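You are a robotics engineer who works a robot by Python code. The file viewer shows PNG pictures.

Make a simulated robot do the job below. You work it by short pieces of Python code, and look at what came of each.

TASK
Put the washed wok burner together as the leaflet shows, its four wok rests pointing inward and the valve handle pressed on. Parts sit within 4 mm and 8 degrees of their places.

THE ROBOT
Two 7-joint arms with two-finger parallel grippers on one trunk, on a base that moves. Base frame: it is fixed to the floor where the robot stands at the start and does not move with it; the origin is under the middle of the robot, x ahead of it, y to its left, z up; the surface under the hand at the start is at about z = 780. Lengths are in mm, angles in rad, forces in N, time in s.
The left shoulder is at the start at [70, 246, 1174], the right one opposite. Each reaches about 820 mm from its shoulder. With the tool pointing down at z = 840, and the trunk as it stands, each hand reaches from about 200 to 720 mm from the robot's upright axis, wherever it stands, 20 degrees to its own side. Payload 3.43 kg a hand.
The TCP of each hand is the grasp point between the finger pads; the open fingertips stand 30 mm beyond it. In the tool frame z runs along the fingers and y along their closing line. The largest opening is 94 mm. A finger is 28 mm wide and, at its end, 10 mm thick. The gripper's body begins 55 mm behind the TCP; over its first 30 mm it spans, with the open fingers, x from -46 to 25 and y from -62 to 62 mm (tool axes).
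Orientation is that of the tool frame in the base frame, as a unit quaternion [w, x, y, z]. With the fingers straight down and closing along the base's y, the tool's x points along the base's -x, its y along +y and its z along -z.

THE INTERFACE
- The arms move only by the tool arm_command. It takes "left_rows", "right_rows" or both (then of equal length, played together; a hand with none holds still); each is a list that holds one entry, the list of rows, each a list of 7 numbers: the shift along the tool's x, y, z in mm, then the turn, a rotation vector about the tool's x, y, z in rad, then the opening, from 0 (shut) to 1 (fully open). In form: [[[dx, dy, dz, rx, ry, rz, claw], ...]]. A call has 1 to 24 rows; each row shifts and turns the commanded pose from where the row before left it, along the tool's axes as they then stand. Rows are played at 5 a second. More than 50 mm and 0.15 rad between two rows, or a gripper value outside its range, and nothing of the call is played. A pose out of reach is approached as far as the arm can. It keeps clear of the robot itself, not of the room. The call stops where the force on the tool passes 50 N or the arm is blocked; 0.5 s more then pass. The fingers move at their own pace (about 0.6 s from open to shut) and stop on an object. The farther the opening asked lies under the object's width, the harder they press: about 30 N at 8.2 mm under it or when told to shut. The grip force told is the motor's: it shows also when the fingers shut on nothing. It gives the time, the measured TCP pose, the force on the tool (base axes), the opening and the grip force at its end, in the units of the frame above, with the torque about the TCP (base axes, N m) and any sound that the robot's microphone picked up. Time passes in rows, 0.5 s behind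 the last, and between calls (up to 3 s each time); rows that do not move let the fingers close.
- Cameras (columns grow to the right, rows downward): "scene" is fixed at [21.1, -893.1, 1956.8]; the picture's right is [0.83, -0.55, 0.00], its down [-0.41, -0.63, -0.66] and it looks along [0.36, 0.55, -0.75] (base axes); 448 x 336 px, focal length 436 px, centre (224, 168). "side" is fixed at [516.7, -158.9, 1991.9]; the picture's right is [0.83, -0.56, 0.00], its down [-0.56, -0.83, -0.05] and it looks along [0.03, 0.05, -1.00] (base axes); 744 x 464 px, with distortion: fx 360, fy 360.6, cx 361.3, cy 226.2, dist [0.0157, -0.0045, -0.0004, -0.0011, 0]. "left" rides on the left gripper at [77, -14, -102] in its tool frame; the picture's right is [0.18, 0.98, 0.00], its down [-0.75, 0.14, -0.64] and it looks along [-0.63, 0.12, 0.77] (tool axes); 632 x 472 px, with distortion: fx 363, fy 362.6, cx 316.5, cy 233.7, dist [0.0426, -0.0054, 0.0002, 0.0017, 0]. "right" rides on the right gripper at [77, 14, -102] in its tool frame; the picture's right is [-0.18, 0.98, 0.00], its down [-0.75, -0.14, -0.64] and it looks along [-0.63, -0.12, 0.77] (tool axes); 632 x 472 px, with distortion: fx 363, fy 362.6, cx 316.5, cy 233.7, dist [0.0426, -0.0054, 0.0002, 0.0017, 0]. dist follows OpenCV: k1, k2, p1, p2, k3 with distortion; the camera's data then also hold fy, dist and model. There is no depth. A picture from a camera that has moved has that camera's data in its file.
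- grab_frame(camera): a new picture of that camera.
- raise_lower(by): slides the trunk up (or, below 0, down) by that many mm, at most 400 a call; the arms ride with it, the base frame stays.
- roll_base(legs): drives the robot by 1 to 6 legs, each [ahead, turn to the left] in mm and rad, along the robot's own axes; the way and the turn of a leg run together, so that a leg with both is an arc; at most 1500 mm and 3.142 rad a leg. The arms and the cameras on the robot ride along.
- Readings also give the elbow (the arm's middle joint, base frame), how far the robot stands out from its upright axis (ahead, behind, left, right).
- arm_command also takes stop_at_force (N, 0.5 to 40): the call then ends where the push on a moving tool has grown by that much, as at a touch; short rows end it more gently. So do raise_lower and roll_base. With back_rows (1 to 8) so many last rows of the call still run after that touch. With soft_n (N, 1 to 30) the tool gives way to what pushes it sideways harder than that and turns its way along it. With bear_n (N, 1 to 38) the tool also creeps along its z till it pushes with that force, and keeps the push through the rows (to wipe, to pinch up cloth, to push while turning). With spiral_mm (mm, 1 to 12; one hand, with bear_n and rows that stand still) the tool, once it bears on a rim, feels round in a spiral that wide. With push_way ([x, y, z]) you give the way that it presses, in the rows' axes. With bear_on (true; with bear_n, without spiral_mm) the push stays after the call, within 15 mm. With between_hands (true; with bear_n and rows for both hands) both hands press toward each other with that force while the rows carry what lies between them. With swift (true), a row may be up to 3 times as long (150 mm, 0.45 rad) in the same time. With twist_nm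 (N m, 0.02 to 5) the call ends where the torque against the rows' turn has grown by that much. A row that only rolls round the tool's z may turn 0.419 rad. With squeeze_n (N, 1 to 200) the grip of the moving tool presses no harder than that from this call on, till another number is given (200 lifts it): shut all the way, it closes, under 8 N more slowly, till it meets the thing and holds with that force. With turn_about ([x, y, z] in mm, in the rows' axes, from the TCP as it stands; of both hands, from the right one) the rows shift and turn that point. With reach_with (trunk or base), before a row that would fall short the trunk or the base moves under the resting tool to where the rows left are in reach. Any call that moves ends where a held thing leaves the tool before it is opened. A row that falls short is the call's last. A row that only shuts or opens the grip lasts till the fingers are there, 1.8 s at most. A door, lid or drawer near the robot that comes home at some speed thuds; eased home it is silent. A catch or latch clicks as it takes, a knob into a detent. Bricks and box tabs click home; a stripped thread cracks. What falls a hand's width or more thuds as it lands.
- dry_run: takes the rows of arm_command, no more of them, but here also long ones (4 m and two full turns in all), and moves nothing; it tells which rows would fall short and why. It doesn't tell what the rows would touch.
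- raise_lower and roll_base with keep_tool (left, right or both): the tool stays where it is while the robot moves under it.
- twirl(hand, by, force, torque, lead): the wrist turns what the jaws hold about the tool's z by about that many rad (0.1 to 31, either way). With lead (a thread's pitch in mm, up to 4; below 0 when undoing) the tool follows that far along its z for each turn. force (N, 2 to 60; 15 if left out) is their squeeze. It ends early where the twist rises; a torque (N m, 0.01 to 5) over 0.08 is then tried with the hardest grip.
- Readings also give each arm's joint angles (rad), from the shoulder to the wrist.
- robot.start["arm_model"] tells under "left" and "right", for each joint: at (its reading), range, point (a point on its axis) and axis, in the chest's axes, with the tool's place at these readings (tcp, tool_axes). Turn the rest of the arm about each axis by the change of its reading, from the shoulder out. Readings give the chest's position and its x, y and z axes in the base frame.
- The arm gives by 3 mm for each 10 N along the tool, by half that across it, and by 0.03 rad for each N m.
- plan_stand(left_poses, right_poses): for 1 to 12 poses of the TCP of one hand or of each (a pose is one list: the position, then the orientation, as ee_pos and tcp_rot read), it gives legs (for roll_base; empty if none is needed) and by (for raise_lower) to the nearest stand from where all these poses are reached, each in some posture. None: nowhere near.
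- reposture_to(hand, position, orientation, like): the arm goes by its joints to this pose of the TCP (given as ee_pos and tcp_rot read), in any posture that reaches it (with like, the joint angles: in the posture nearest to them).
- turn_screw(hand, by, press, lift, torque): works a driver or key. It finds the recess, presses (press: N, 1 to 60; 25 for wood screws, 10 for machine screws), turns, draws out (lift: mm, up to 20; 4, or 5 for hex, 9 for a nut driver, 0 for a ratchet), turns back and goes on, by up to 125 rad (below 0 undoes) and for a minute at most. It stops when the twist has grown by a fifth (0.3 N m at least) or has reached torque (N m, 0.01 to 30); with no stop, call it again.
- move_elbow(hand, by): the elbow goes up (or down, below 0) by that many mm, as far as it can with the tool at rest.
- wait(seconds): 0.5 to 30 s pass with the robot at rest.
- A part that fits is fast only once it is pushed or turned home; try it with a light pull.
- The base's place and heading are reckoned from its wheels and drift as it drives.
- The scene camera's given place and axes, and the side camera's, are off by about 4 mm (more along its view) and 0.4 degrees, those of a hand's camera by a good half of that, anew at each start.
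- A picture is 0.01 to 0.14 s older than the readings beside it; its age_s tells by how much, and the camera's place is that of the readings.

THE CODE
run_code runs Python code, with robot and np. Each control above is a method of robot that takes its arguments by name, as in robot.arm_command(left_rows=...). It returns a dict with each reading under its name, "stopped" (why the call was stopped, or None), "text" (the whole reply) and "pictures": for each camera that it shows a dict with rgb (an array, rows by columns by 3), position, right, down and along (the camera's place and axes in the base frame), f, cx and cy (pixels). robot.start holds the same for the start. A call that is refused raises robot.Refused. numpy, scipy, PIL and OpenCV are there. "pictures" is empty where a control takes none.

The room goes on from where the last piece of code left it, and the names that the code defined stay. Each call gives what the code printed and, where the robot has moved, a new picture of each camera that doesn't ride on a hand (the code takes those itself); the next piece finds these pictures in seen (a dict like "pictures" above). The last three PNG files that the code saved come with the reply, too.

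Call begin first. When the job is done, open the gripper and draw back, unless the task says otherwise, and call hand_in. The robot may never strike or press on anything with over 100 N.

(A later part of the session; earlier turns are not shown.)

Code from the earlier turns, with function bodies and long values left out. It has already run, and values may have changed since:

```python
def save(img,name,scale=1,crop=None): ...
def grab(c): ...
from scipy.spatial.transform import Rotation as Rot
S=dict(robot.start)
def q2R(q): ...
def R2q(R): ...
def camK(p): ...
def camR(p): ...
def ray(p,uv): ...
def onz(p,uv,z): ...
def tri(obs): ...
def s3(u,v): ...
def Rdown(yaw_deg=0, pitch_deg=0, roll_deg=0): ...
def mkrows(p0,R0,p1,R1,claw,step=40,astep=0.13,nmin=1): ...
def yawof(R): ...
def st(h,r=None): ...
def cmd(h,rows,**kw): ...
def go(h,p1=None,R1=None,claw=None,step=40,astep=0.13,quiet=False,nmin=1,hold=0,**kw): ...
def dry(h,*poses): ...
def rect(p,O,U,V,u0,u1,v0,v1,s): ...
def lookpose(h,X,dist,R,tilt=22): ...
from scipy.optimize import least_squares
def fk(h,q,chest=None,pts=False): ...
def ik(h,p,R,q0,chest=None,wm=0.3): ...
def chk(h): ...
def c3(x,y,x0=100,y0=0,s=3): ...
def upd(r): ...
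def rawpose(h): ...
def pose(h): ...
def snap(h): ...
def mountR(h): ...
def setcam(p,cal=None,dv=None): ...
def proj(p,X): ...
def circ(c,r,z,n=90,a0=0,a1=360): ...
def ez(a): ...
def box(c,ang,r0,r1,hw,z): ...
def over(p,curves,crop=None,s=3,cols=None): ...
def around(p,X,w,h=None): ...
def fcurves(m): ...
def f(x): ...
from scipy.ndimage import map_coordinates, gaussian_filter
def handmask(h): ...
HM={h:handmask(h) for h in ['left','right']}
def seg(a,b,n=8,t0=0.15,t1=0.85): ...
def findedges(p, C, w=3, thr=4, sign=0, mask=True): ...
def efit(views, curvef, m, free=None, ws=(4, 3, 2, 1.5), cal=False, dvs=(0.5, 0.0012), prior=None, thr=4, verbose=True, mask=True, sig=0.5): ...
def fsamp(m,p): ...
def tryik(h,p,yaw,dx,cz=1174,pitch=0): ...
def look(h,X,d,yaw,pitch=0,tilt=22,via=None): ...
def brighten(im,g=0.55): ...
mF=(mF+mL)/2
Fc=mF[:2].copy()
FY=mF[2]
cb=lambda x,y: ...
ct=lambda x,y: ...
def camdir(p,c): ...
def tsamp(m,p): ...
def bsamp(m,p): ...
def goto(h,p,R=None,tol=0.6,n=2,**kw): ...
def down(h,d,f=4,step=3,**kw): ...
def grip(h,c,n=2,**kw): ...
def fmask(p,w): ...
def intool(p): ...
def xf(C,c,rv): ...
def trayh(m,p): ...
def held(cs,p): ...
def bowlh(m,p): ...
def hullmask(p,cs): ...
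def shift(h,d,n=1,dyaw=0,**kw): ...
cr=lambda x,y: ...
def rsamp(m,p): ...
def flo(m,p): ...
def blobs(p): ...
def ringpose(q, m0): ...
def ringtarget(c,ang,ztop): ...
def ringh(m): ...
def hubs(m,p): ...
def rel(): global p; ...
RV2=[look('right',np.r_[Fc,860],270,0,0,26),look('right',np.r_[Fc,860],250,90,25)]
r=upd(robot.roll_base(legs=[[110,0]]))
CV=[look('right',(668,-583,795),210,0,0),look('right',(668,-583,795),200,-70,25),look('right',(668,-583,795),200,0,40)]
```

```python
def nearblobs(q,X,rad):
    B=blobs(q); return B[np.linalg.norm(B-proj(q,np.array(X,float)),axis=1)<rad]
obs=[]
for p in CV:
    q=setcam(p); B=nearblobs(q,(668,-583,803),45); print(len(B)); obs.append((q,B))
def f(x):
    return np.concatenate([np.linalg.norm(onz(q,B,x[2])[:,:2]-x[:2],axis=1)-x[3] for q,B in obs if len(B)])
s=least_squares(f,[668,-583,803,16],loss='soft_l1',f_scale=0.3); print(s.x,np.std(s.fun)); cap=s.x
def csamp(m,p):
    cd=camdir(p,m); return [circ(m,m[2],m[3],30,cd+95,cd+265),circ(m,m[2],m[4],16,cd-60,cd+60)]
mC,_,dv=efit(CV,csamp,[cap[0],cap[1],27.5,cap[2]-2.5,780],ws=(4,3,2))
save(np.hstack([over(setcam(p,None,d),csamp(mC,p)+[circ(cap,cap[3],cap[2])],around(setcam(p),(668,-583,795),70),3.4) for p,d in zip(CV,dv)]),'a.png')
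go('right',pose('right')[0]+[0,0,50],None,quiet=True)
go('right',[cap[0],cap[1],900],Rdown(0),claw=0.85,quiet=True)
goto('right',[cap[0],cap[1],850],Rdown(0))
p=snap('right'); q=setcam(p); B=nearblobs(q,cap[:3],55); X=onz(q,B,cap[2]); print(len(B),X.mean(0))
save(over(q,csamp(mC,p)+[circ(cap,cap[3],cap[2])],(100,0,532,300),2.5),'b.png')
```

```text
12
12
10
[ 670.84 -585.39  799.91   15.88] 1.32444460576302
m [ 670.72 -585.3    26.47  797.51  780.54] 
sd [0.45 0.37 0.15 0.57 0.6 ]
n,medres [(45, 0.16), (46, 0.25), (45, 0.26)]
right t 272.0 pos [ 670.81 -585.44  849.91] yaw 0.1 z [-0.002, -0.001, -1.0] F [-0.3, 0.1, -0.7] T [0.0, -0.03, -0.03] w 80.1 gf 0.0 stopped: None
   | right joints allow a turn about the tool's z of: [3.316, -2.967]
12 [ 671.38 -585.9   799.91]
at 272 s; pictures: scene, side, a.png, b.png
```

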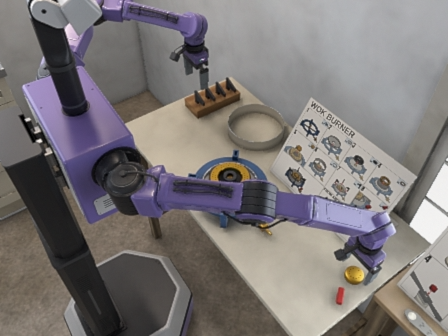

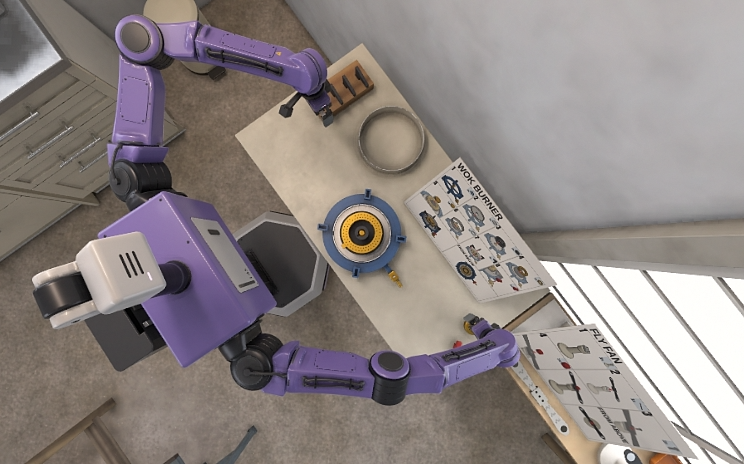

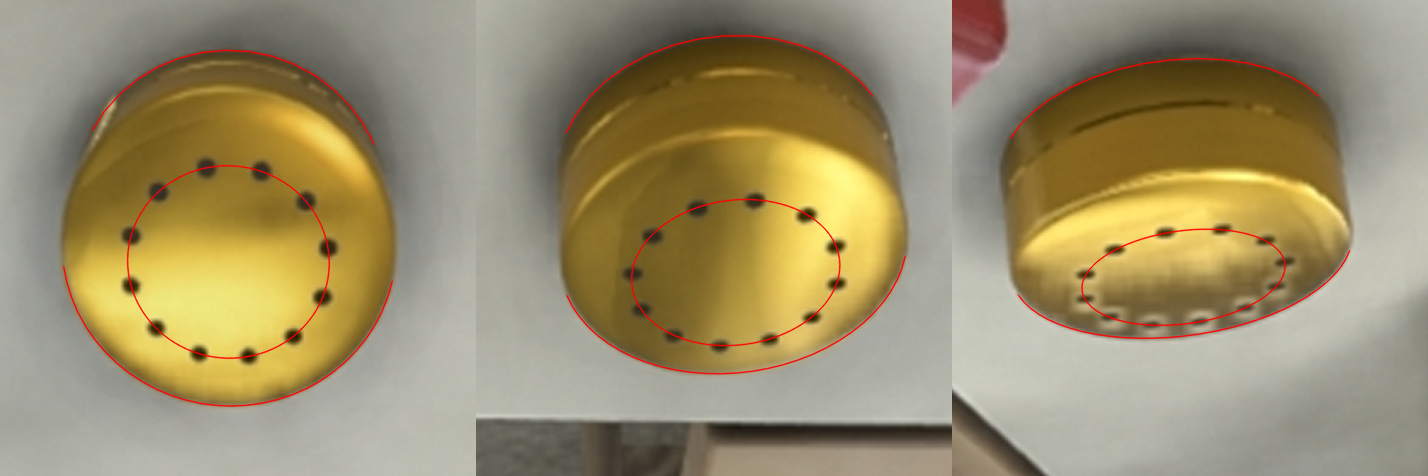

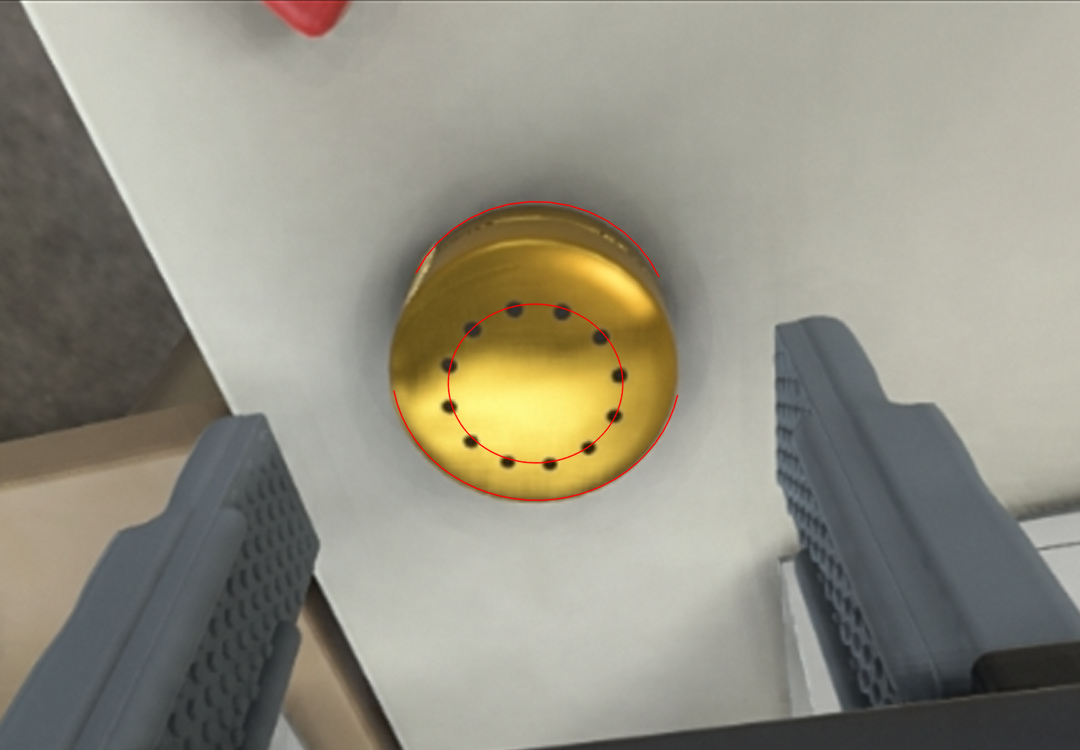

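```python
goto('right',[671.1,-585.6,832],Rdown(0),step=8,claw=0.72,n=1)
down('right',pose('right')[0][2]-814.5,4,2)
grip('right',0.0,3)
GC=pose('right')
go('right',GC[0]+[0,0,30],None,step=6,quiet=True)
p=snap('right'); st('right')
def cappose(p):
    q=setcam(intool(p)); B=nearblobs(q,(0,0,-15),60)
    def f(x):
        X=onz(q,B,x[2])[:,:2]-x[:2]; a=np.arctan2(X[:,1],X[:,0]); k=np.round((a-x[3])/(np.pi/6))*np.pi/6+x[3]
        return (X-15.88*np.c_[np.cos(k),np.sin(k)]).ravel()
    X=onz(q,B,-15); a0=np.angle(np.mean(np.exp(12j*np.arctan2(X[:,1],X[:,0]))))/12
    s=least_squares(f,[0,0,-15,a0],loss='soft_l1',f_scale=0.2); print('cap in hand',s.x,len(B),np.std(s.fun)); return s.x
ch=cappose(p)
go('right',[640,-560,970],Rdown(0),step=20,quiet=True)
go('right',[537,-129,975],Rdown(0),step=30,quiet=True)
goto('right',[537,-129,965],Rdown(0),n=1)
p=snap('right')
mr=ringpose(setcam(p),[537.5,-128.6,871,0,0,182.4])
save(brighten(over(setcam(p),hubs([537,-129,878],p)+fcurves(mF),(100,0,532,300),3),0.7),'a.png')
```

```text
right t 274.1 pos [ 671.73 -585.8   832.24] yaw 0.0 z [0.004, 0.005, -1.0] F [-0.5, -0.4, 0.6] T [0.03, -0.03, -0.01] w 67.9 gf 0.1 stopped: None
   | right joints allow a turn about the tool's z of: [3.316, -2.967]
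right t 276.2 pos [ 671.55 -586.46  814.69] yaw 0.1 z [0.002, 0.004, -1.0] F [0.2, -0.5, 0.5] T [0.0, -0.01, -0.01] w 67.9 gf 0.1 stopped: None
   | right joints allow a turn about the tool's z of: [3.316, -2.967]
right t 277.2 pos [ 671.93 -585.96  814.14] yaw -0.1 z [0.002, 0.005, -1.0] F [0.0, -0.2, 0.4] T [0.03, 0.0, 0.01] w 53.3 gf 30.0 stopped: None
   | right joints allow a turn about the tool's z of: [3.316, -2.967]
right t 279.2 pos [ 670.06 -586.51  843.41] yaw -0.2 z [0.002, 0.006, -1.0] F [-0.2, -1.2, -1.5] T [0.01, -0.01, -0.02] w 53.3 gf 30.0 stopped: None
cap in hand [ -1.14   0.1  -13.23   0.02] 15 2.4464875558599397
right t 285.9 pos [ 538.11 -128.46  965.64] yaw 0.3 z [-0.006, -0.002, -1.0] F [0.1, -0.1, -1.5] T [-0.01, 0.02, 0.0] w 53.3 gf 30.0 stopped: None
   | right joints allow a turn about the tool's z of: [1.92, -4.712]
ring [ 537.85 -126.74  870.89] tilt [ 0.09 -0.07] ang 182.39 39 0.07
at 286 s; pictures: scene, side, a.png
```

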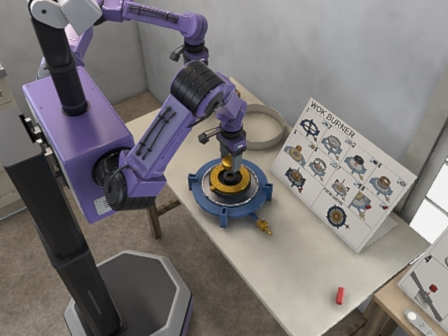

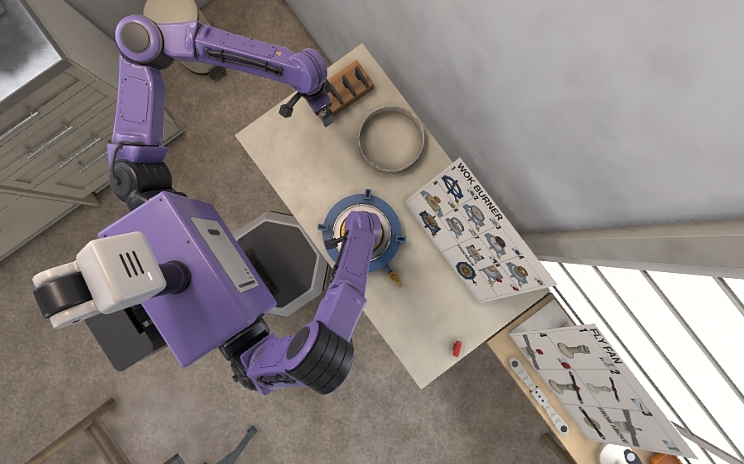

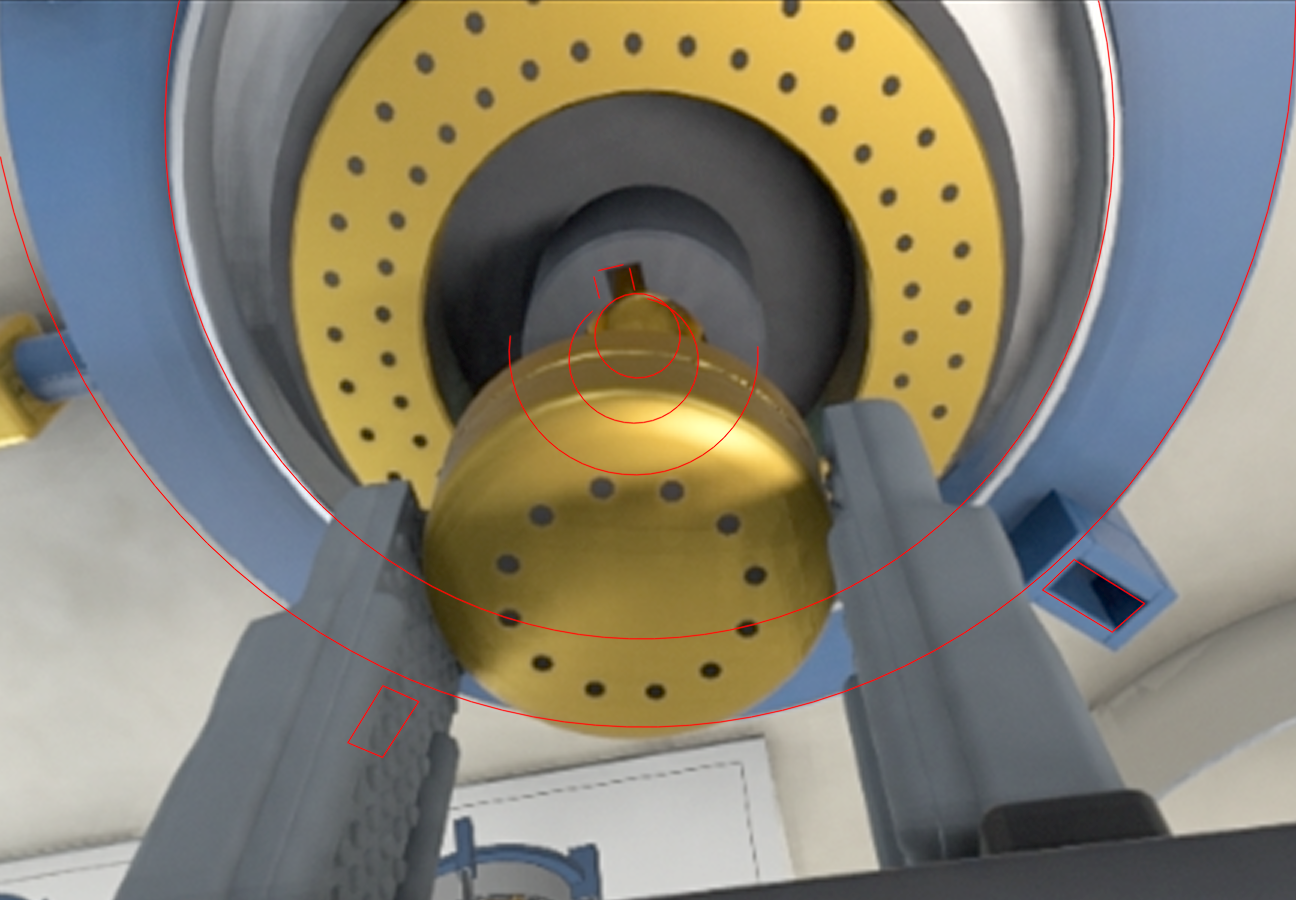

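```python
def cappose(p):
    q=setcam(intool(p)); B=blobs(q); X=onz(q,B,-14); B=B[np.abs(np.hypot(X[:,0]+0.5,X[:,1])-15.88)<2]
    def f(x):
        X=onz(q,B,x[2])[:,:2]-x[:2]; a=np.arctan2(X[:,1],X[:,0]); k=np.round((a-x[3])/(np.pi/6))*np.pi/6+x[3]
        return (X-15.88*np.c_[np.cos(k),np.sin(k)]).ravel()
    X=onz(q,B,-14); a0=np.angle(np.mean(np.exp(12j*np.arctan2(X[:,1],X[:,0]+0.5))))/12
    s=least_squares(f,[0,0,-14,a0]); print('cap in hand',s.x,len(B),np.std(s.fun)); return s.x
ch=cappose(p)
goto('right',[537.4+0.8,-126.9,918],Rdown(0),step=8,n=1)
def caprel():
    global p
    p=snap('right'); mr=ringpose(setcam(p),[537.8,-126.8,871,0,0,182.4])
    cb_=held([[[ch[0],ch[1],ch[2]-20]]],p)[0][0]; d=mr[:2]+[-0.5,-0.15]-cb_[:2]; print('d',d,'bottom-ringtop',cb_[2]-mr[2]); return d
d=caprel()
if np.linalg.norm(d)>0.35:
    shift('right',[d[0],d[1],0]); d=caprel()
down('right',18,4,1.0)
d=caprel(); st('right')
save(brighten(over(setcam(p),[],(100,0,532,300),2.5),0.7),'a.png')
```

```text
cap in hand [ -0.41   0.02 -14.36   0.02] 12 0.06877639392979172
right t 288.5 pos [ 538.27 -125.92  918.4 ] yaw -0.2 z [-0.003, 0.002, -1.0] F [0.0, 0.2, -1.3] T [0.0, -0.01, 0.01] w 53.3 gf 30.1 stopped: None
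   | right joints allow a turn about the tool's z of: [1.745, -4.712]
ring [ 536.69 -126.81  870.76] tilt [ 0.05 -0.04] ang 182.4 49 0.1
d [-1.23 -1.09] bottom-ringtop 13.234223067985567
ring [ 537.6  -127.89  870.58] tilt [ 0.01 -0.11] ang 182.37 50 0.17
d [-0.36  0.66] bottom-ringtop 13.559493188929878
right t 294.4 pos [ 537.18 -127.63  903.02] yaw -0.2 z [-0.002, 0.004, -1.0] F [-0.9, -0.4, 0.5] T [0.06, 0.0, -0.01] w 53.3 gf 30.0 stopped: stopped in row 18 (right hand): the force on the tool changed by as much as was asked; the commanded pose now lies on the row's line, as far along as the tool got
   | right joints allow a turn about the tool's z of: [1.745, -4.712]
   | stopped in row 18 (right hand): the force on the tool changed by as much as was asked; the commanded pose now lies on the row's line, as far along as the tool got
ring [ 537.57 -126.83  870.69] tilt [ 0.03 -0.14] ang 182.32 55 0.17
d [0.39 0.44] bottom-ringtop -2.052993226410422
right t 294.9 pos [ 537.16 -127.57  903.  ] yaw -0.2 z [-0.002, 0.004, -1.0] F [-1.1, -0.7, -0.4] T [0.04, -0.03, 0.02] w 53.3 gf 30.0 stopped: None
at 295 s; pictures: scene, side, a.png
```

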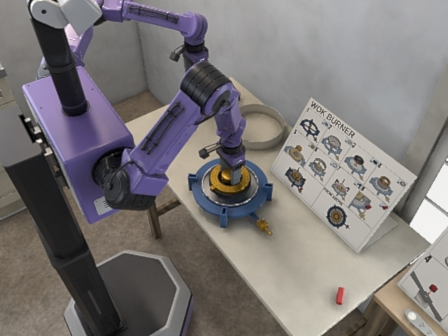

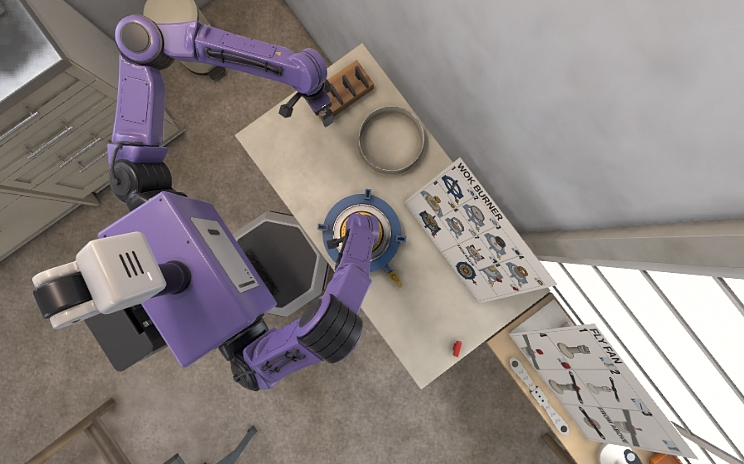

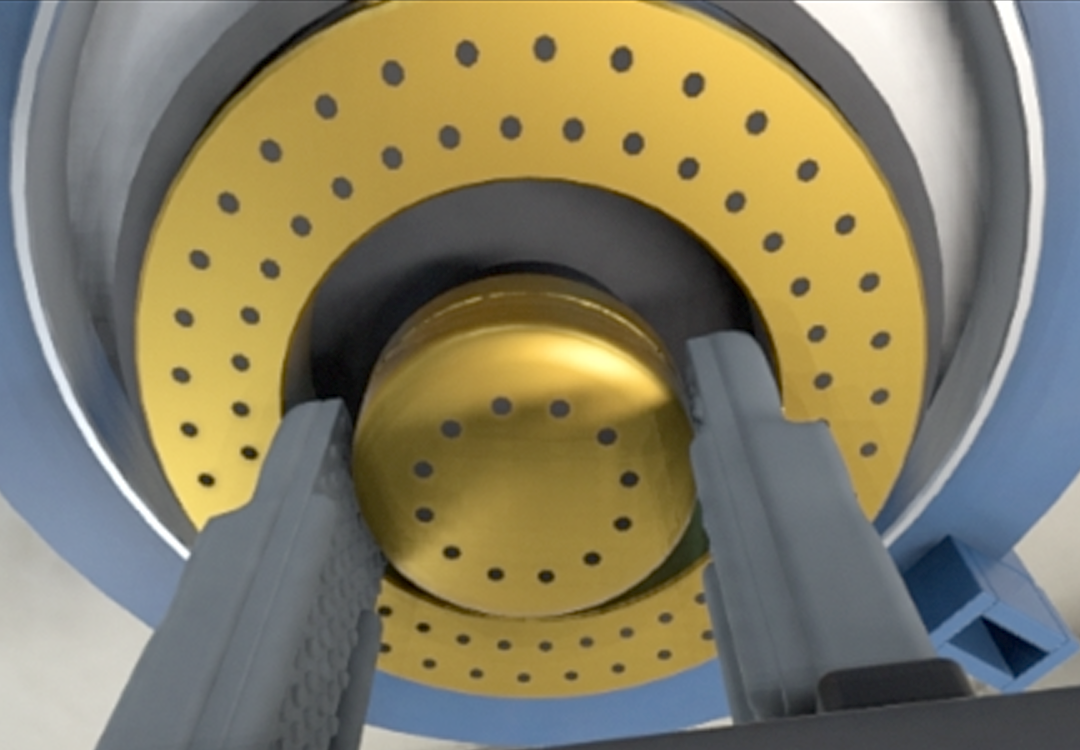

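```python
grip('right',0.64,3)
shift('right',[0,0,70],6)
go('right',[560,-470,1030],Rdown(0),claw=1.0)
WV=[look('left',(793,75,815),330,0,0,22),look('left',(793,75,815),320,-80,10,24)]
save(np.hstack([over(setcam(p),[circ((793,75),107,825),circ((793,75),107,780)],(110,0,530,300),1.7) for p in WV]),'a.png')
```

```text
right t 295.9 pos [ 537.66 -127.46  902.67] yaw -0.1 z [-0.002, 0.004, -1.0] F [0.0, -0.7, -0.3] T [0.02, -0.01, 0.0] w 60.2 gf 0.0 stopped: None
   | right joints allow a turn about the tool's z of: [1.745, -4.712]
right t 300.0 pos [ 561.89 -468.28 1031.04] yaw 0.0 z [-0.0, -0.002, -1.0] F [0.5, -0.1, -0.3] T [0.0, 0.02, 0.0] w 94.1 gf 0.0 stopped: None
   | right joints allow a turn about the tool's z of: [3.665, -3.84]
at 305 s; pictures: scene, side, a.png
```

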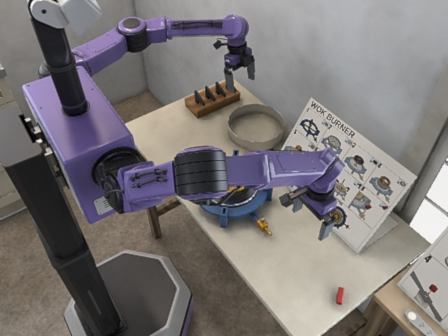

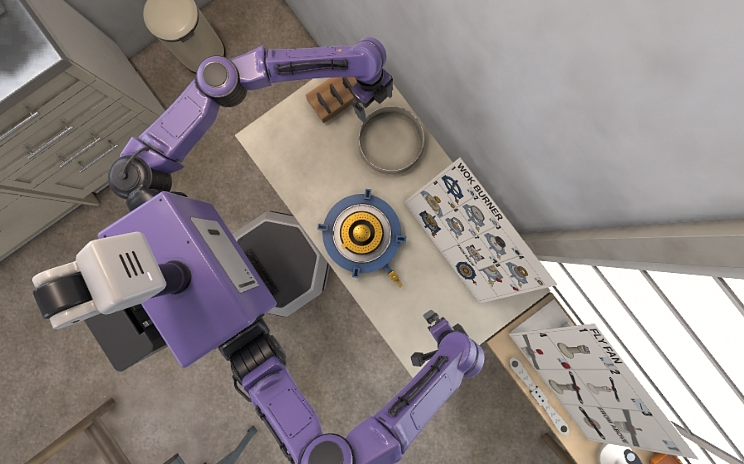

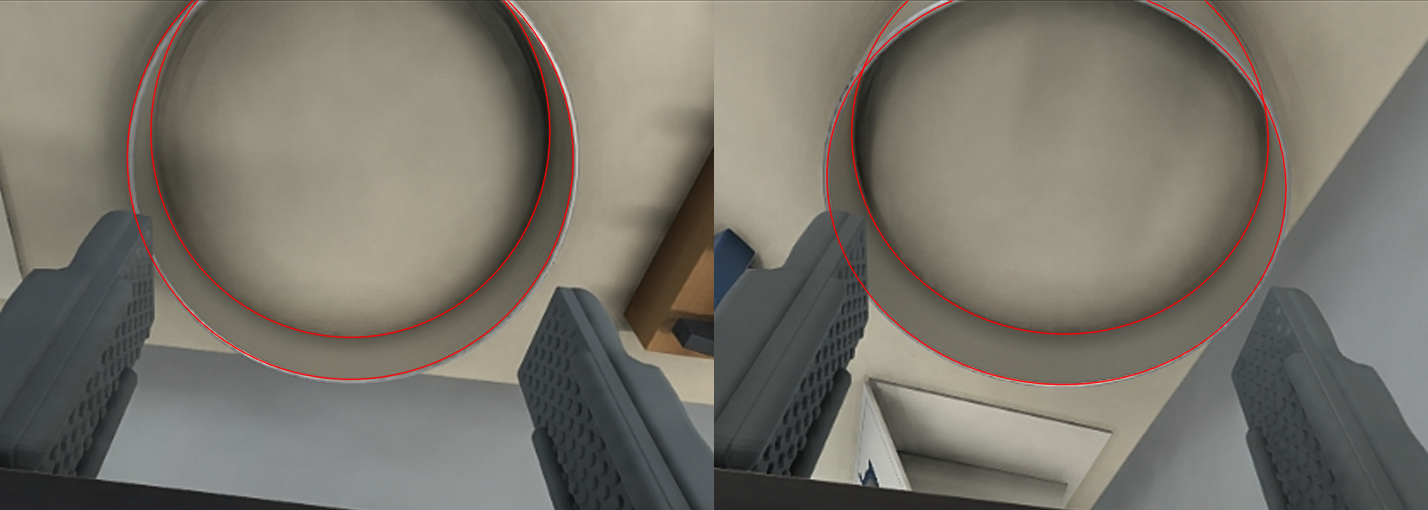

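```python
def wsamp(m,p):
    cd=camdir(p,m); return [circ(m,m[2],m[3],60,cd+60,cd+300),circ(m,m[2]+m[4],m[3],60,cd+60,cd+300)]
mW,_,dv=efit(WV,wsamp,[793,76,105.7,825,2.5],ws=(1.2,1.2,1,1),prior=[3,3,2,3,0.3])
ims=[]
for p,d in zip(WV,dv):
    q=setcam(p,None,d); cd=camdir(p,mW)
    for a in (95,180,265):
        X=np.r_[mW[:2],mW[3]]+mW[2]*ez(cd+a); cs=wsamp(mW,p)
        ims.append(over(q,[c[None] for C in cs for c in C[::2]],around(q,X,25),8))
save(np.vstack([np.hstack(ims[:3]),np.hstack(ims[3:])]),'a.png')
go('left',[650,100,1030],Rdown(-40),quiet=True)
FV=[look('left',np.r_[Fc,840],320,0,0,20),look('left',np.r_[Fc,840],320,-90,0,22)]
def fs2(m,p):
    c=m[:2]; cv=[]
    for k in range(4):
        a=m[2]+45+90*k
        cv+= [circ(c,m[3],m[5],16,a+12,a+78)]
        b=box(c,a,m[6],m[7],m[8],m[9])
        for j in range(4): cv.append(seg(b[j],b[j+1],8 if j%2==0 else 4,0.2,0.8))
    return cv
mF2,_,dv=efit(FV,fs2,mF,free=[0,1,2],ws=(4,3,2,1.5))
ims=[]
for p,d in zip(FV,dv):
    q=setcam(p,None,d)
    for k in range(4):
        a=mF2[2]+45+90*k; X=np.r_[mF2[:2],mF2[9]]+125*ez(a); u,v=proj(q,X)
        if v>15 and not HM['left'][int(v),int(u)]: ims.append(over(q,[box(mF2,a,109.5,141,9,mF2[9]),box(mF2,a,mF2[6],mF2[7],mF2[8],mF2[9])],around(q,X,36),5))
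save(np.hstack(ims[:4]),'b.png')
```

```text
m [794.33  75.87 105.19 825.22   2.43] 
sd [0.53 0.5  0.4  1.07 0.17]
n,medres [(78, 0.21), (64, 0.29)]
m [ 537.79 -127.98    2.71  126.99   95.56  830.36  113.83  136.62    4.89  852.81    7.98  864.72] 
sd [0.41 0.41 0.07]
n,medres [(85, 0.06), (96, 0.09)]
at 313 s; pictures: scene, side, a.png, b.png
```

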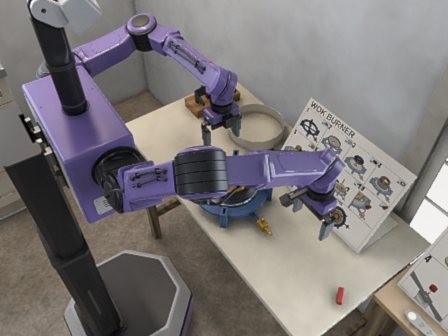

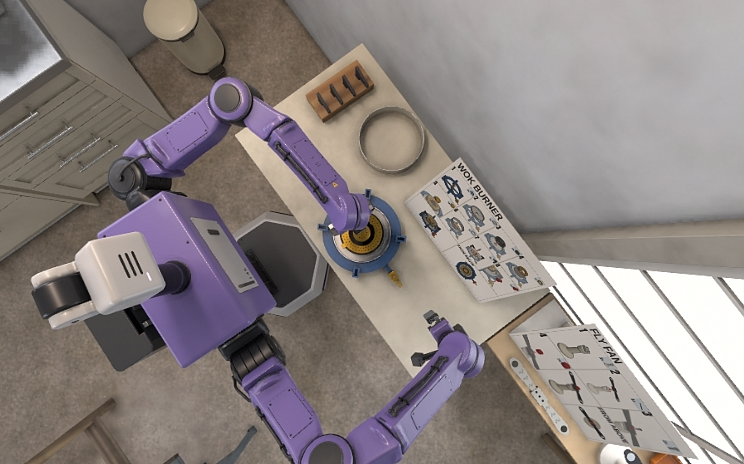

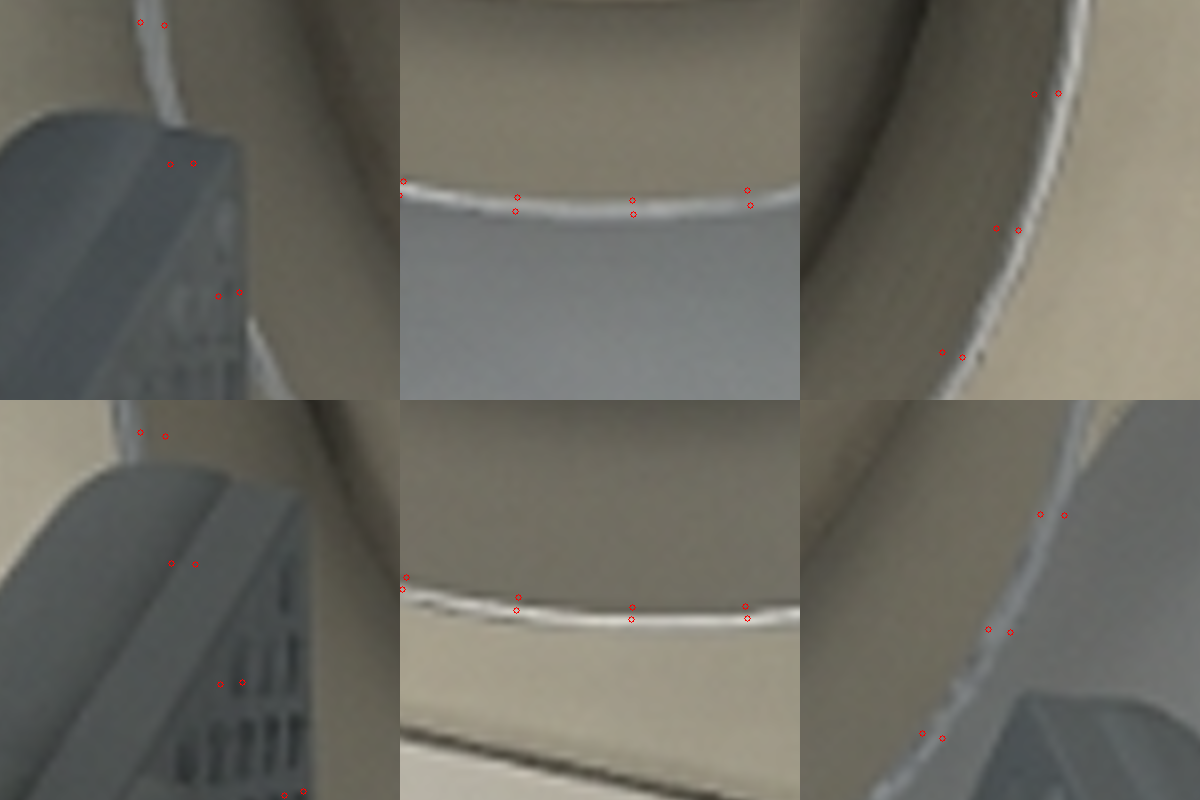

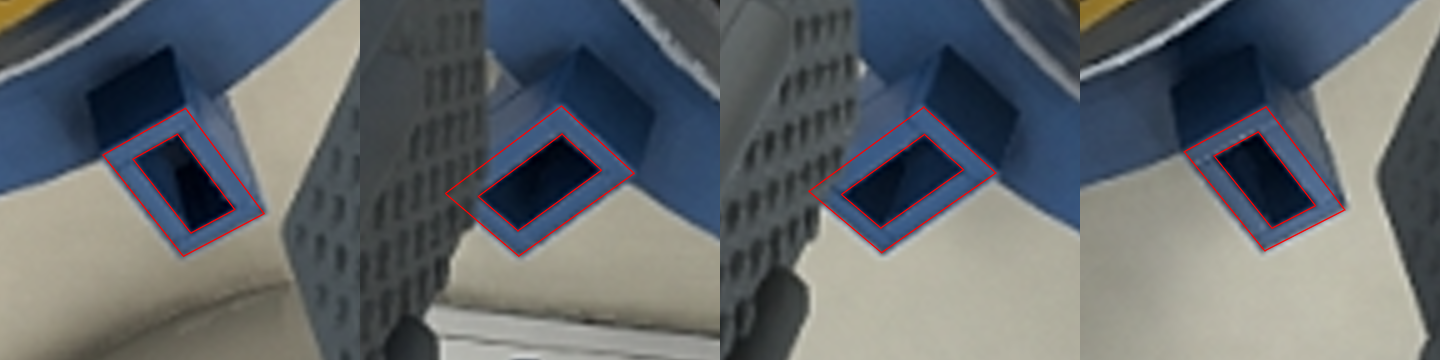

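```python
_fe=findedges
def findridge(p,C,w=3,thr=4,sign=0,mask=True):
    uv=proj(p,C); t=np.gradient(uv,axis=0); t/=np.linalg.norm(t,axis=1)[:,None]+1e-9; n=np.c_[-t[:,1],t[:,0]]
    H,W=p['rgb'].shape[:2]; ok=(uv[:,0]>8)&(uv[:,0]<W-8)&(uv[:,1]>8)&(uv[:,1]<H-8)
    if mask is True: mask=HM[p['h']]
    ok&=~mask[np.clip(uv[:,1],0,H-1).astype(int),np.clip(uv[:,0],0,W-1).astype(int)]
    k=RW*4; ds=np.arange(-w-RW,w+RW+0.01,0.25); pts=uv[:,None,:]+ds[None,:,None]*n[:,None,:]
    g=gaussian_filter(p['sm'][...,2],0.6)
    prof=sum(map_coordinates(g,[pts[...,1]+j*t[:,1:2],pts[...,0]+j*t[:,0:1]],order=1,mode='nearest') for j in(-1,0,1))/3
    mag=prof[:,k:-k]-np.maximum(prof[:,:-2*k],prof[:,2*k:]); d=ds[k:-k]
    j=mag.argmax(1); ok&=(mag.max(1)>thr)&(j>0)&(j<len(d)-1)
    ww=np.maximum(mag-0.5*mag.max(1)[:,None],0); off=(ww*d).sum(1)/(ww.sum(1)+1e-9)
    i=np.where(ok)[0]; return i,uv[i]+off[i,None]*n[i],n[i]
RW=3
def rfit(*a,**k):
    global findedges
    findedges=findridge
    try: return efit(*a,**k)
    finally: findedges=_fe
ws_=lambda m,p:[circ(m,m[2],m[3],150)]
mW,_,dv=rfit(WV,ws_,[794,76,107,825],ws=(4,3,2),thr=6)
ims=[]
for p,d in zip(WV,dv):
    q=setcam(p,None,d); cd=camdir(p,mW)
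    for a in (75,180,265):
        X=np.r_[mW[:2],mW[3]]+mW[2]*ez(cd+a); cs=ws_(mW,p)
        ims.append(over(q,[c[None] for C in cs for c in C[::2]],around(q,X,25),8))
save(np.vstack([np.hstack(ims[:3]),np.hstack(ims[3:])]),'a.png')
Fc=mF2[:2].copy()
go('left',[650,100,1030],Rdown(-40),quiet=True)
gw=np.array([mW[0],mW[1]+mW[2],0])
dry('left',(gw+[0,0,950],Rdown(0)),(gw+[0,0,830],Rdown(0)),(gw+[0,0,980],Rdown(0)),((Fc[0],Fc[1]+107,980),Rdown(0)),((Fc[0],Fc[1]+107,880),Rdown(0)))
```

```text
m [792.66  76.81 106.32 828.32] 
sd [0.52 0.49 0.39 1.1 ]
n,medres [(88, 0.13), (75, 0.18)]
left hand would fall short: row 3 (row 3: the arm is stretched; short by 20.0 mm and 0.0 rad; another posture of the arm reaches the last pose; with reach_with the robot looks for a place from which the rows are in reach)
at 315 s; pictures: scene, side, a.png
```

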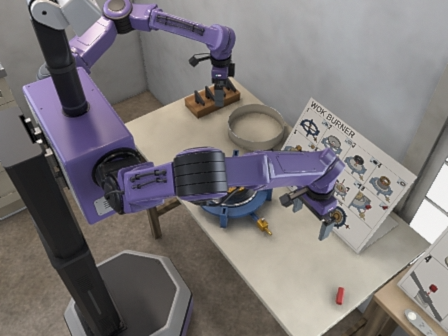

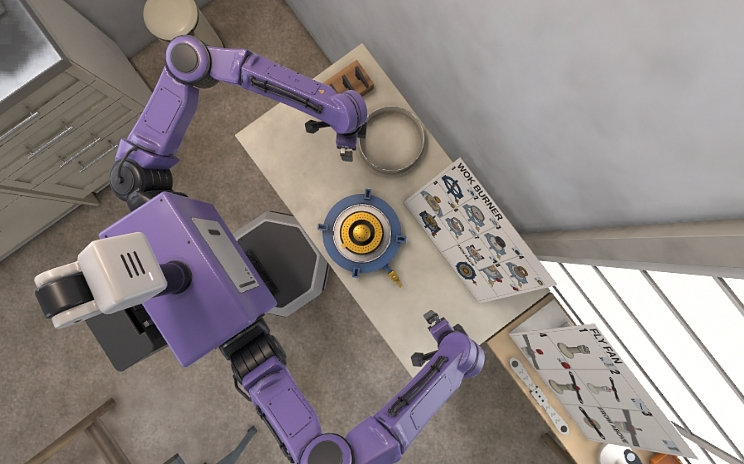

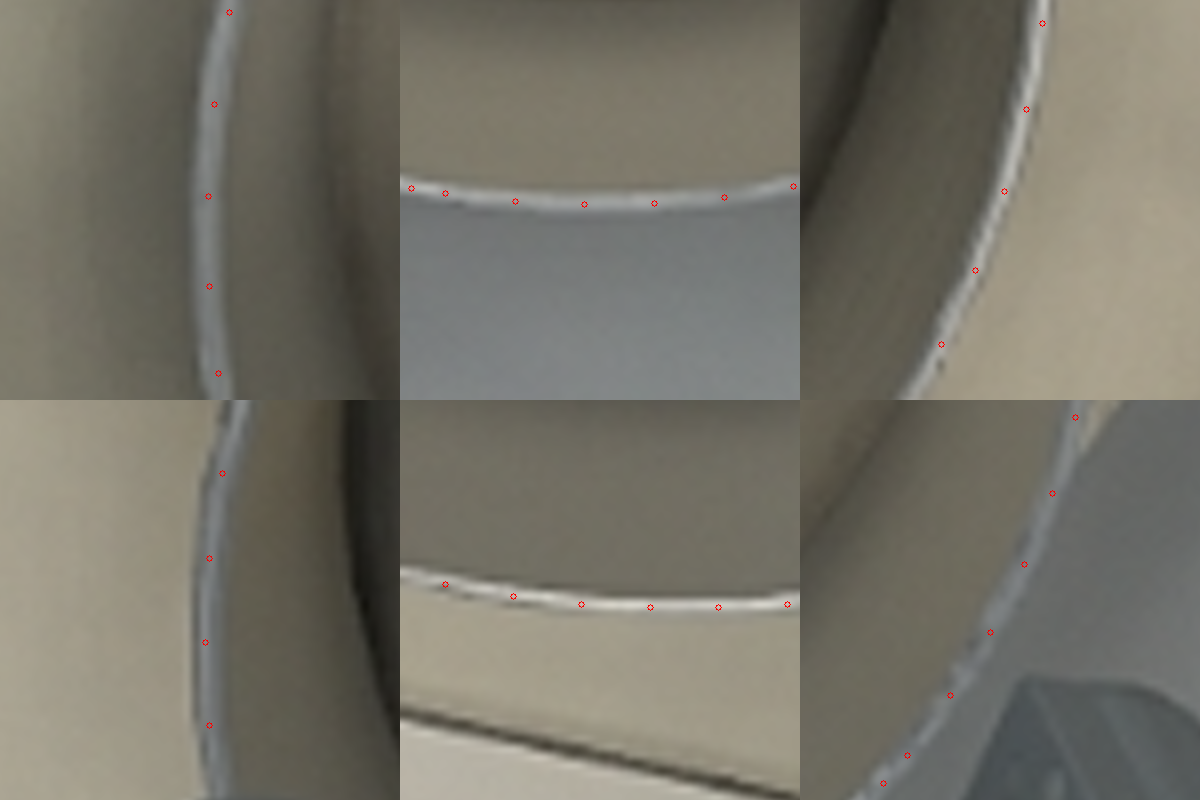

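```python
gw=np.array([mW[0],mW[1],0])+(mW[2]-0.4)*ez(135)
go('left',gw+[0,0,940],Rdown(45),claw=0.3)
goto('left',gw+[0,0,872],Rdown(45))
p=snap('left'); mk=fmask(p,S['left_gripper_width'])
RW=5
m2,_,_=rfit([p],ws_,mW,free=[0,1],ws=(5,3,2),thr=6,mask=mk,dvs=(0.01,1e-5))
save(over(setcam(p),ws_(mW,p),(0,0,632,330),2),'a.png')
```

```text
left t 318.3 pos [716.78 152.69 939.22] yaw 45.2 z [0.006, 0.007, -1.0] F [-0.1, -0.3, 0.7] T [0.04, -0.04, -0.04] w 28.2 gf 0.0 stopped: None
   | left joints allow a turn about the tool's z of: [5.236, -1.92]
left t 320.6 pos [717.69 151.86 871.7 ] yaw 45.2 z [0.001, 0.008, -1.0] F [0.1, 1.0, -0.3] T [-0.03, 0.01, 0.01] w 28.2 gf 0.1 stopped: None
   | left joints allow a turn about the tool's z of: [5.061, -1.92]
m [791.57  76.04 106.32 828.32] 
sd [0.22 0.3 ]
n,medres [(19, 0.3)]
at 321 s; pictures: scene, side, a.png
```

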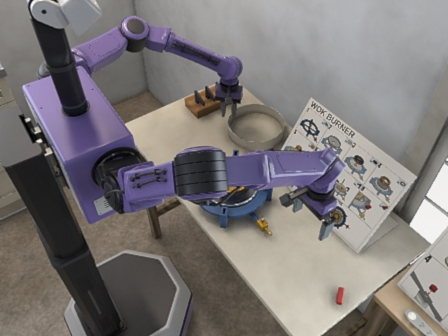

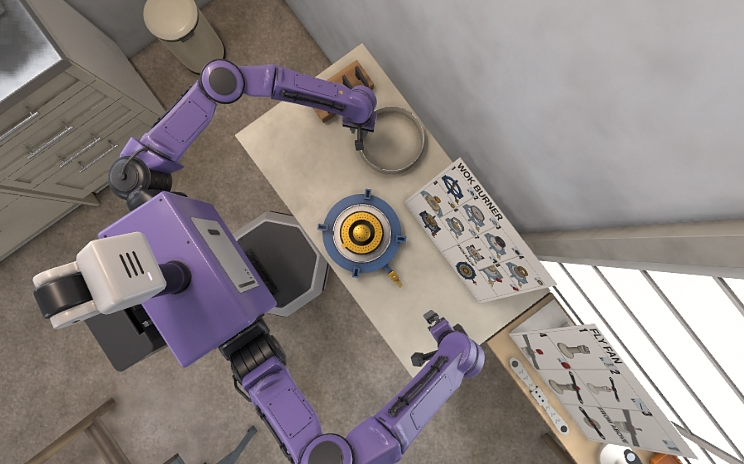

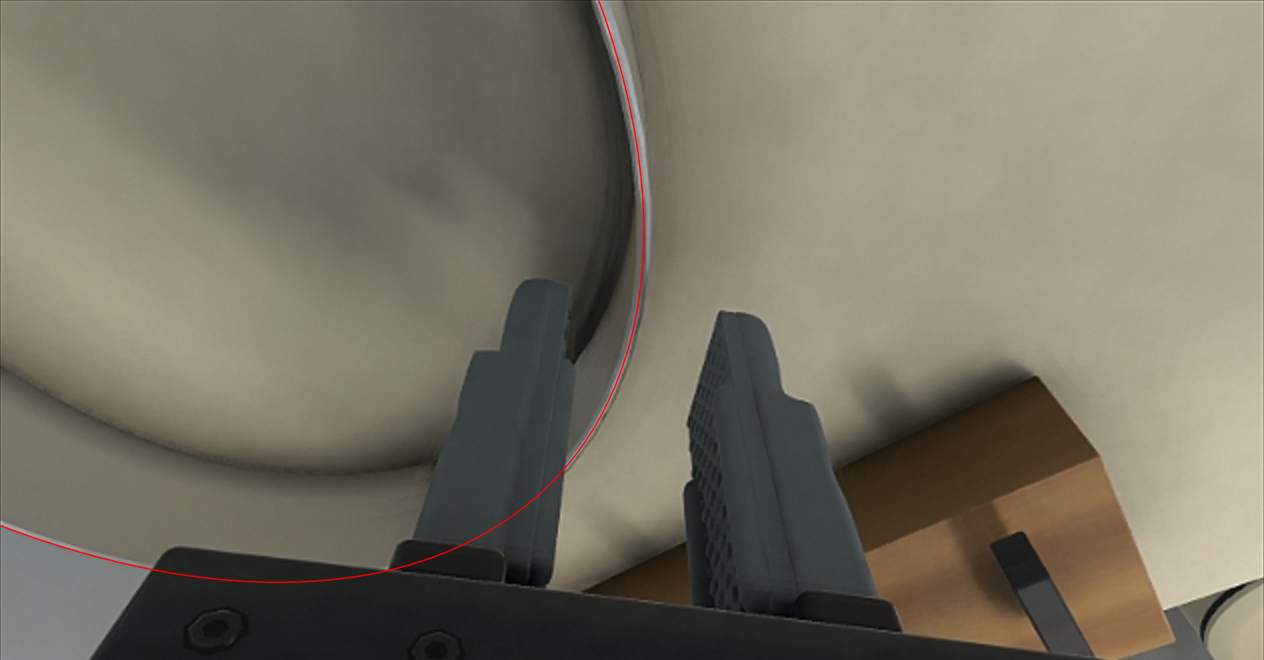

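```python
down('left',pose('left')[0][2]-832,4,3)
grip('left',0.0,3)
pg=snap('left'); GW=pose('left')
go('left',GW[0]+[0,0,25],None,step=5,hold=2)
p=snap('left'); st('left'); mk=fmask(p,3)
def windh(m,p): return [xf(circ((0,0),106.3,0,240),m[:3],[m[3],m[4],0])]
RW=6
for x in (pg,p):
    mwh,_,_=rfit([intool(x)],windh,[0,-106,828.3-GW[0][2],0,0],ws=(5,3,2),thr=5,mask=mk,dvs=(0.01,1e-5),prior=[2,0.5,1,0.01,0.01]); print(np.degrees(mwh[3:]))
save(np.vstack([over(setcam(intool(x)),windh(mwh,x)+[xf(circ((0,0),105,-48,240),mwh[:3],[mwh[3],mwh[4],0])],(0,0,450,300),2) for x in (pg,p)]),'a.png')
```

```text
left t 324.3 pos [718.67 151.3  832.57] yaw 45.2 z [-0.001, 0.006, -1.0] F [0.0, 0.0, 1.0] T [-0.02, 0.0, 0.0] w 28.2 gf 0.0 stopped: None
   | left joints allow a turn about the tool's z of: [4.887, -1.92]
left t 325.2 pos [718.1  150.13 833.32] yaw 45.3 z [0.001, 0.002, -1.0] F [1.1, 0.1, 2.3] T [-0.1, -0.03, 0.03] w 3.3 gf 29.8 stopped: None
   | left joints allow a turn about the tool's z of: [4.887, -1.92]
left t 327.4 pos [718.68 152.04 856.07] yaw 45.1 z [-0.006, 0.003, -1.0] F [0.1, -0.3, -2.3] T [0.23, 0.23, 0.01] w 3.3 gf 30.2 stopped: None
   | left joints allow a turn about the tool's z of: [5.061, -1.92]
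left t 327.9 pos [718.23 151.71 855.94] yaw 45.1 z [-0.006, 0.003, -1.0] F [-0.4, -0.4, -2.8] T [0.21, 0.25, -0.03] w 3.3 gf 30.1 stopped: None
m [   0.54 -105.38   -4.86    0.      0.  ] 
sd [0.74 0.31 0.99 0.01 0.01]
n,medres [(13, 0.45)]
[0.05 0.1 ]
m [   0.5  -105.34   -4.85    0.      0.  ] 
sd [0.73 0.32 0.99 0.01 0.01]
n,medres [(13, 0.38)]
[0.05 0.1 ]
at 328 s; pictures: scene, side, a.png
```

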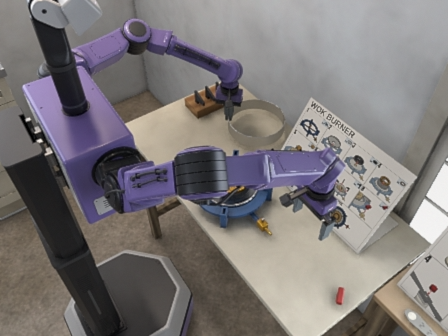

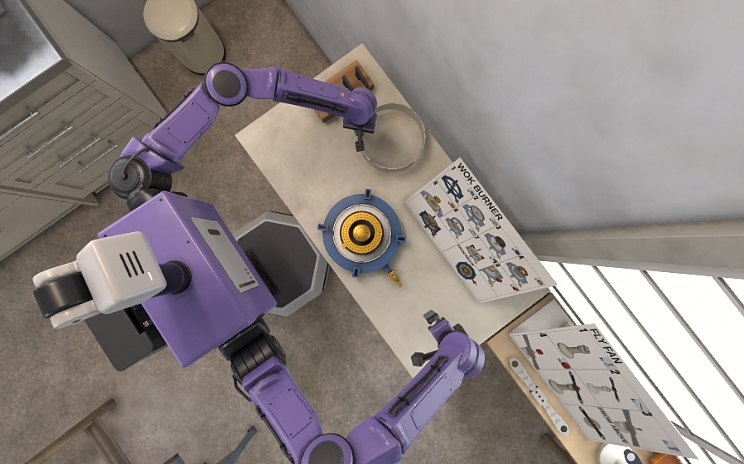

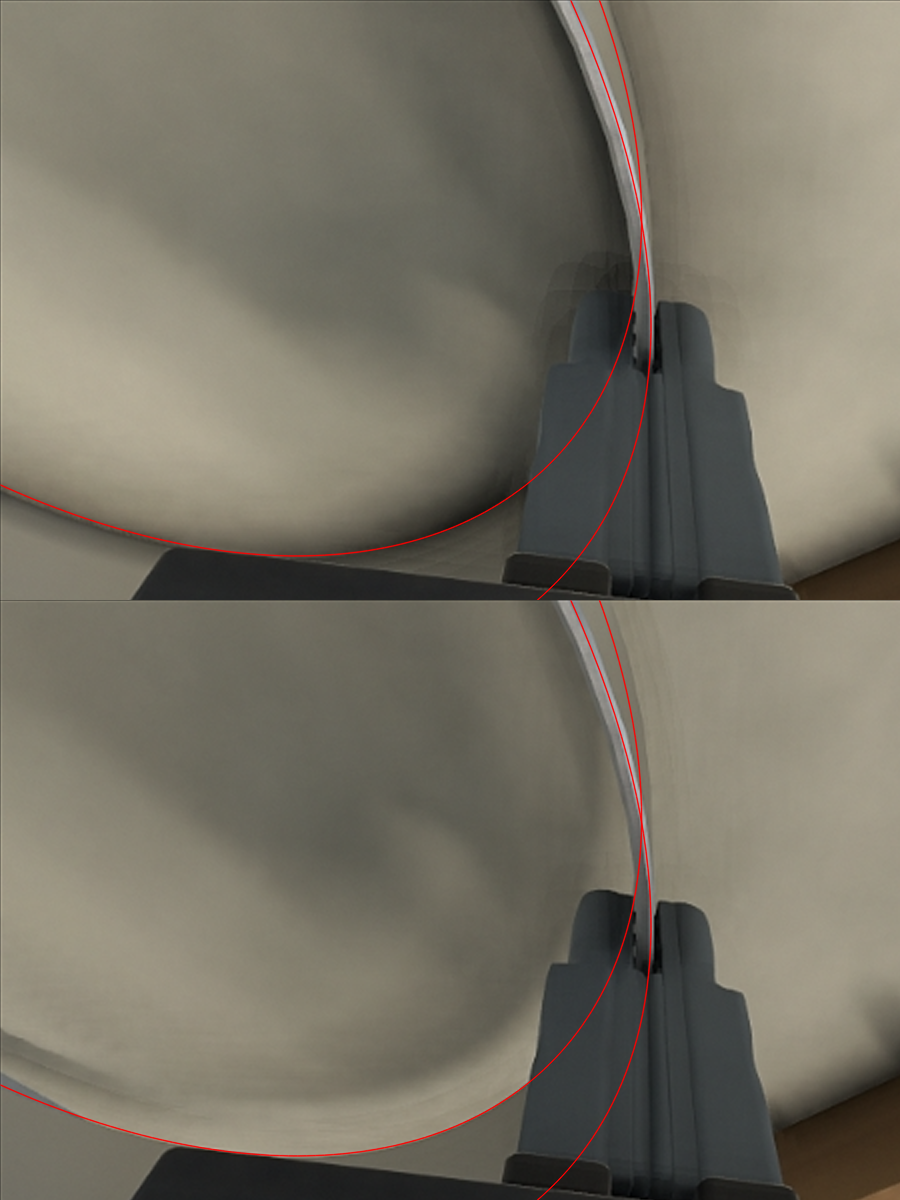

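```python
go('left',[718,152,970],Rdown(45),step=15,quiet=True)
go('left',[590,120,970],Rdown(20),step=20,astep=0.08,quiet=True)
Rw=Rdown(FY); off=Rot.from_euler('z',FY,degrees=True).apply([0.5,-106.2,0])
tw=np.r_[Fc,0]-off
go('left',tw+[0,0,970],Rw,step=20,astep=0.08,quiet=True)
goto('left',tw+[0,0,913],Rw,step=10)
pl_=snap('left')
R=Rdown(90,12); x=lookpose('right',np.r_[Fc+[0,-25],870],330,R,22); print(x)
dry('right',(x,R))
save(over(setcam(pl_),fcurves(mF2)+held([circ((0.5,-106.2),105,-53),circ((0.5,-106.2),106.3,-4.9)],pl_),(0,0,632,330),2),'a.png')
```

```text
left t 336.7 pos [532.03 -22.6  912.59] yaw 2.7 z [0.0, 0.0, -1.0] F [0.4, 0.3, -3.3] T [0.36, -0.02, 0.02] w 3.3 gf 29.5 stopped: None
   | left joints allow a turn about the tool's z of: [5.236, -1.745]
[ 532.02 -240.66 1059.33]
every row is in reach
at 337 s; pictures: scene, side, a.png
```

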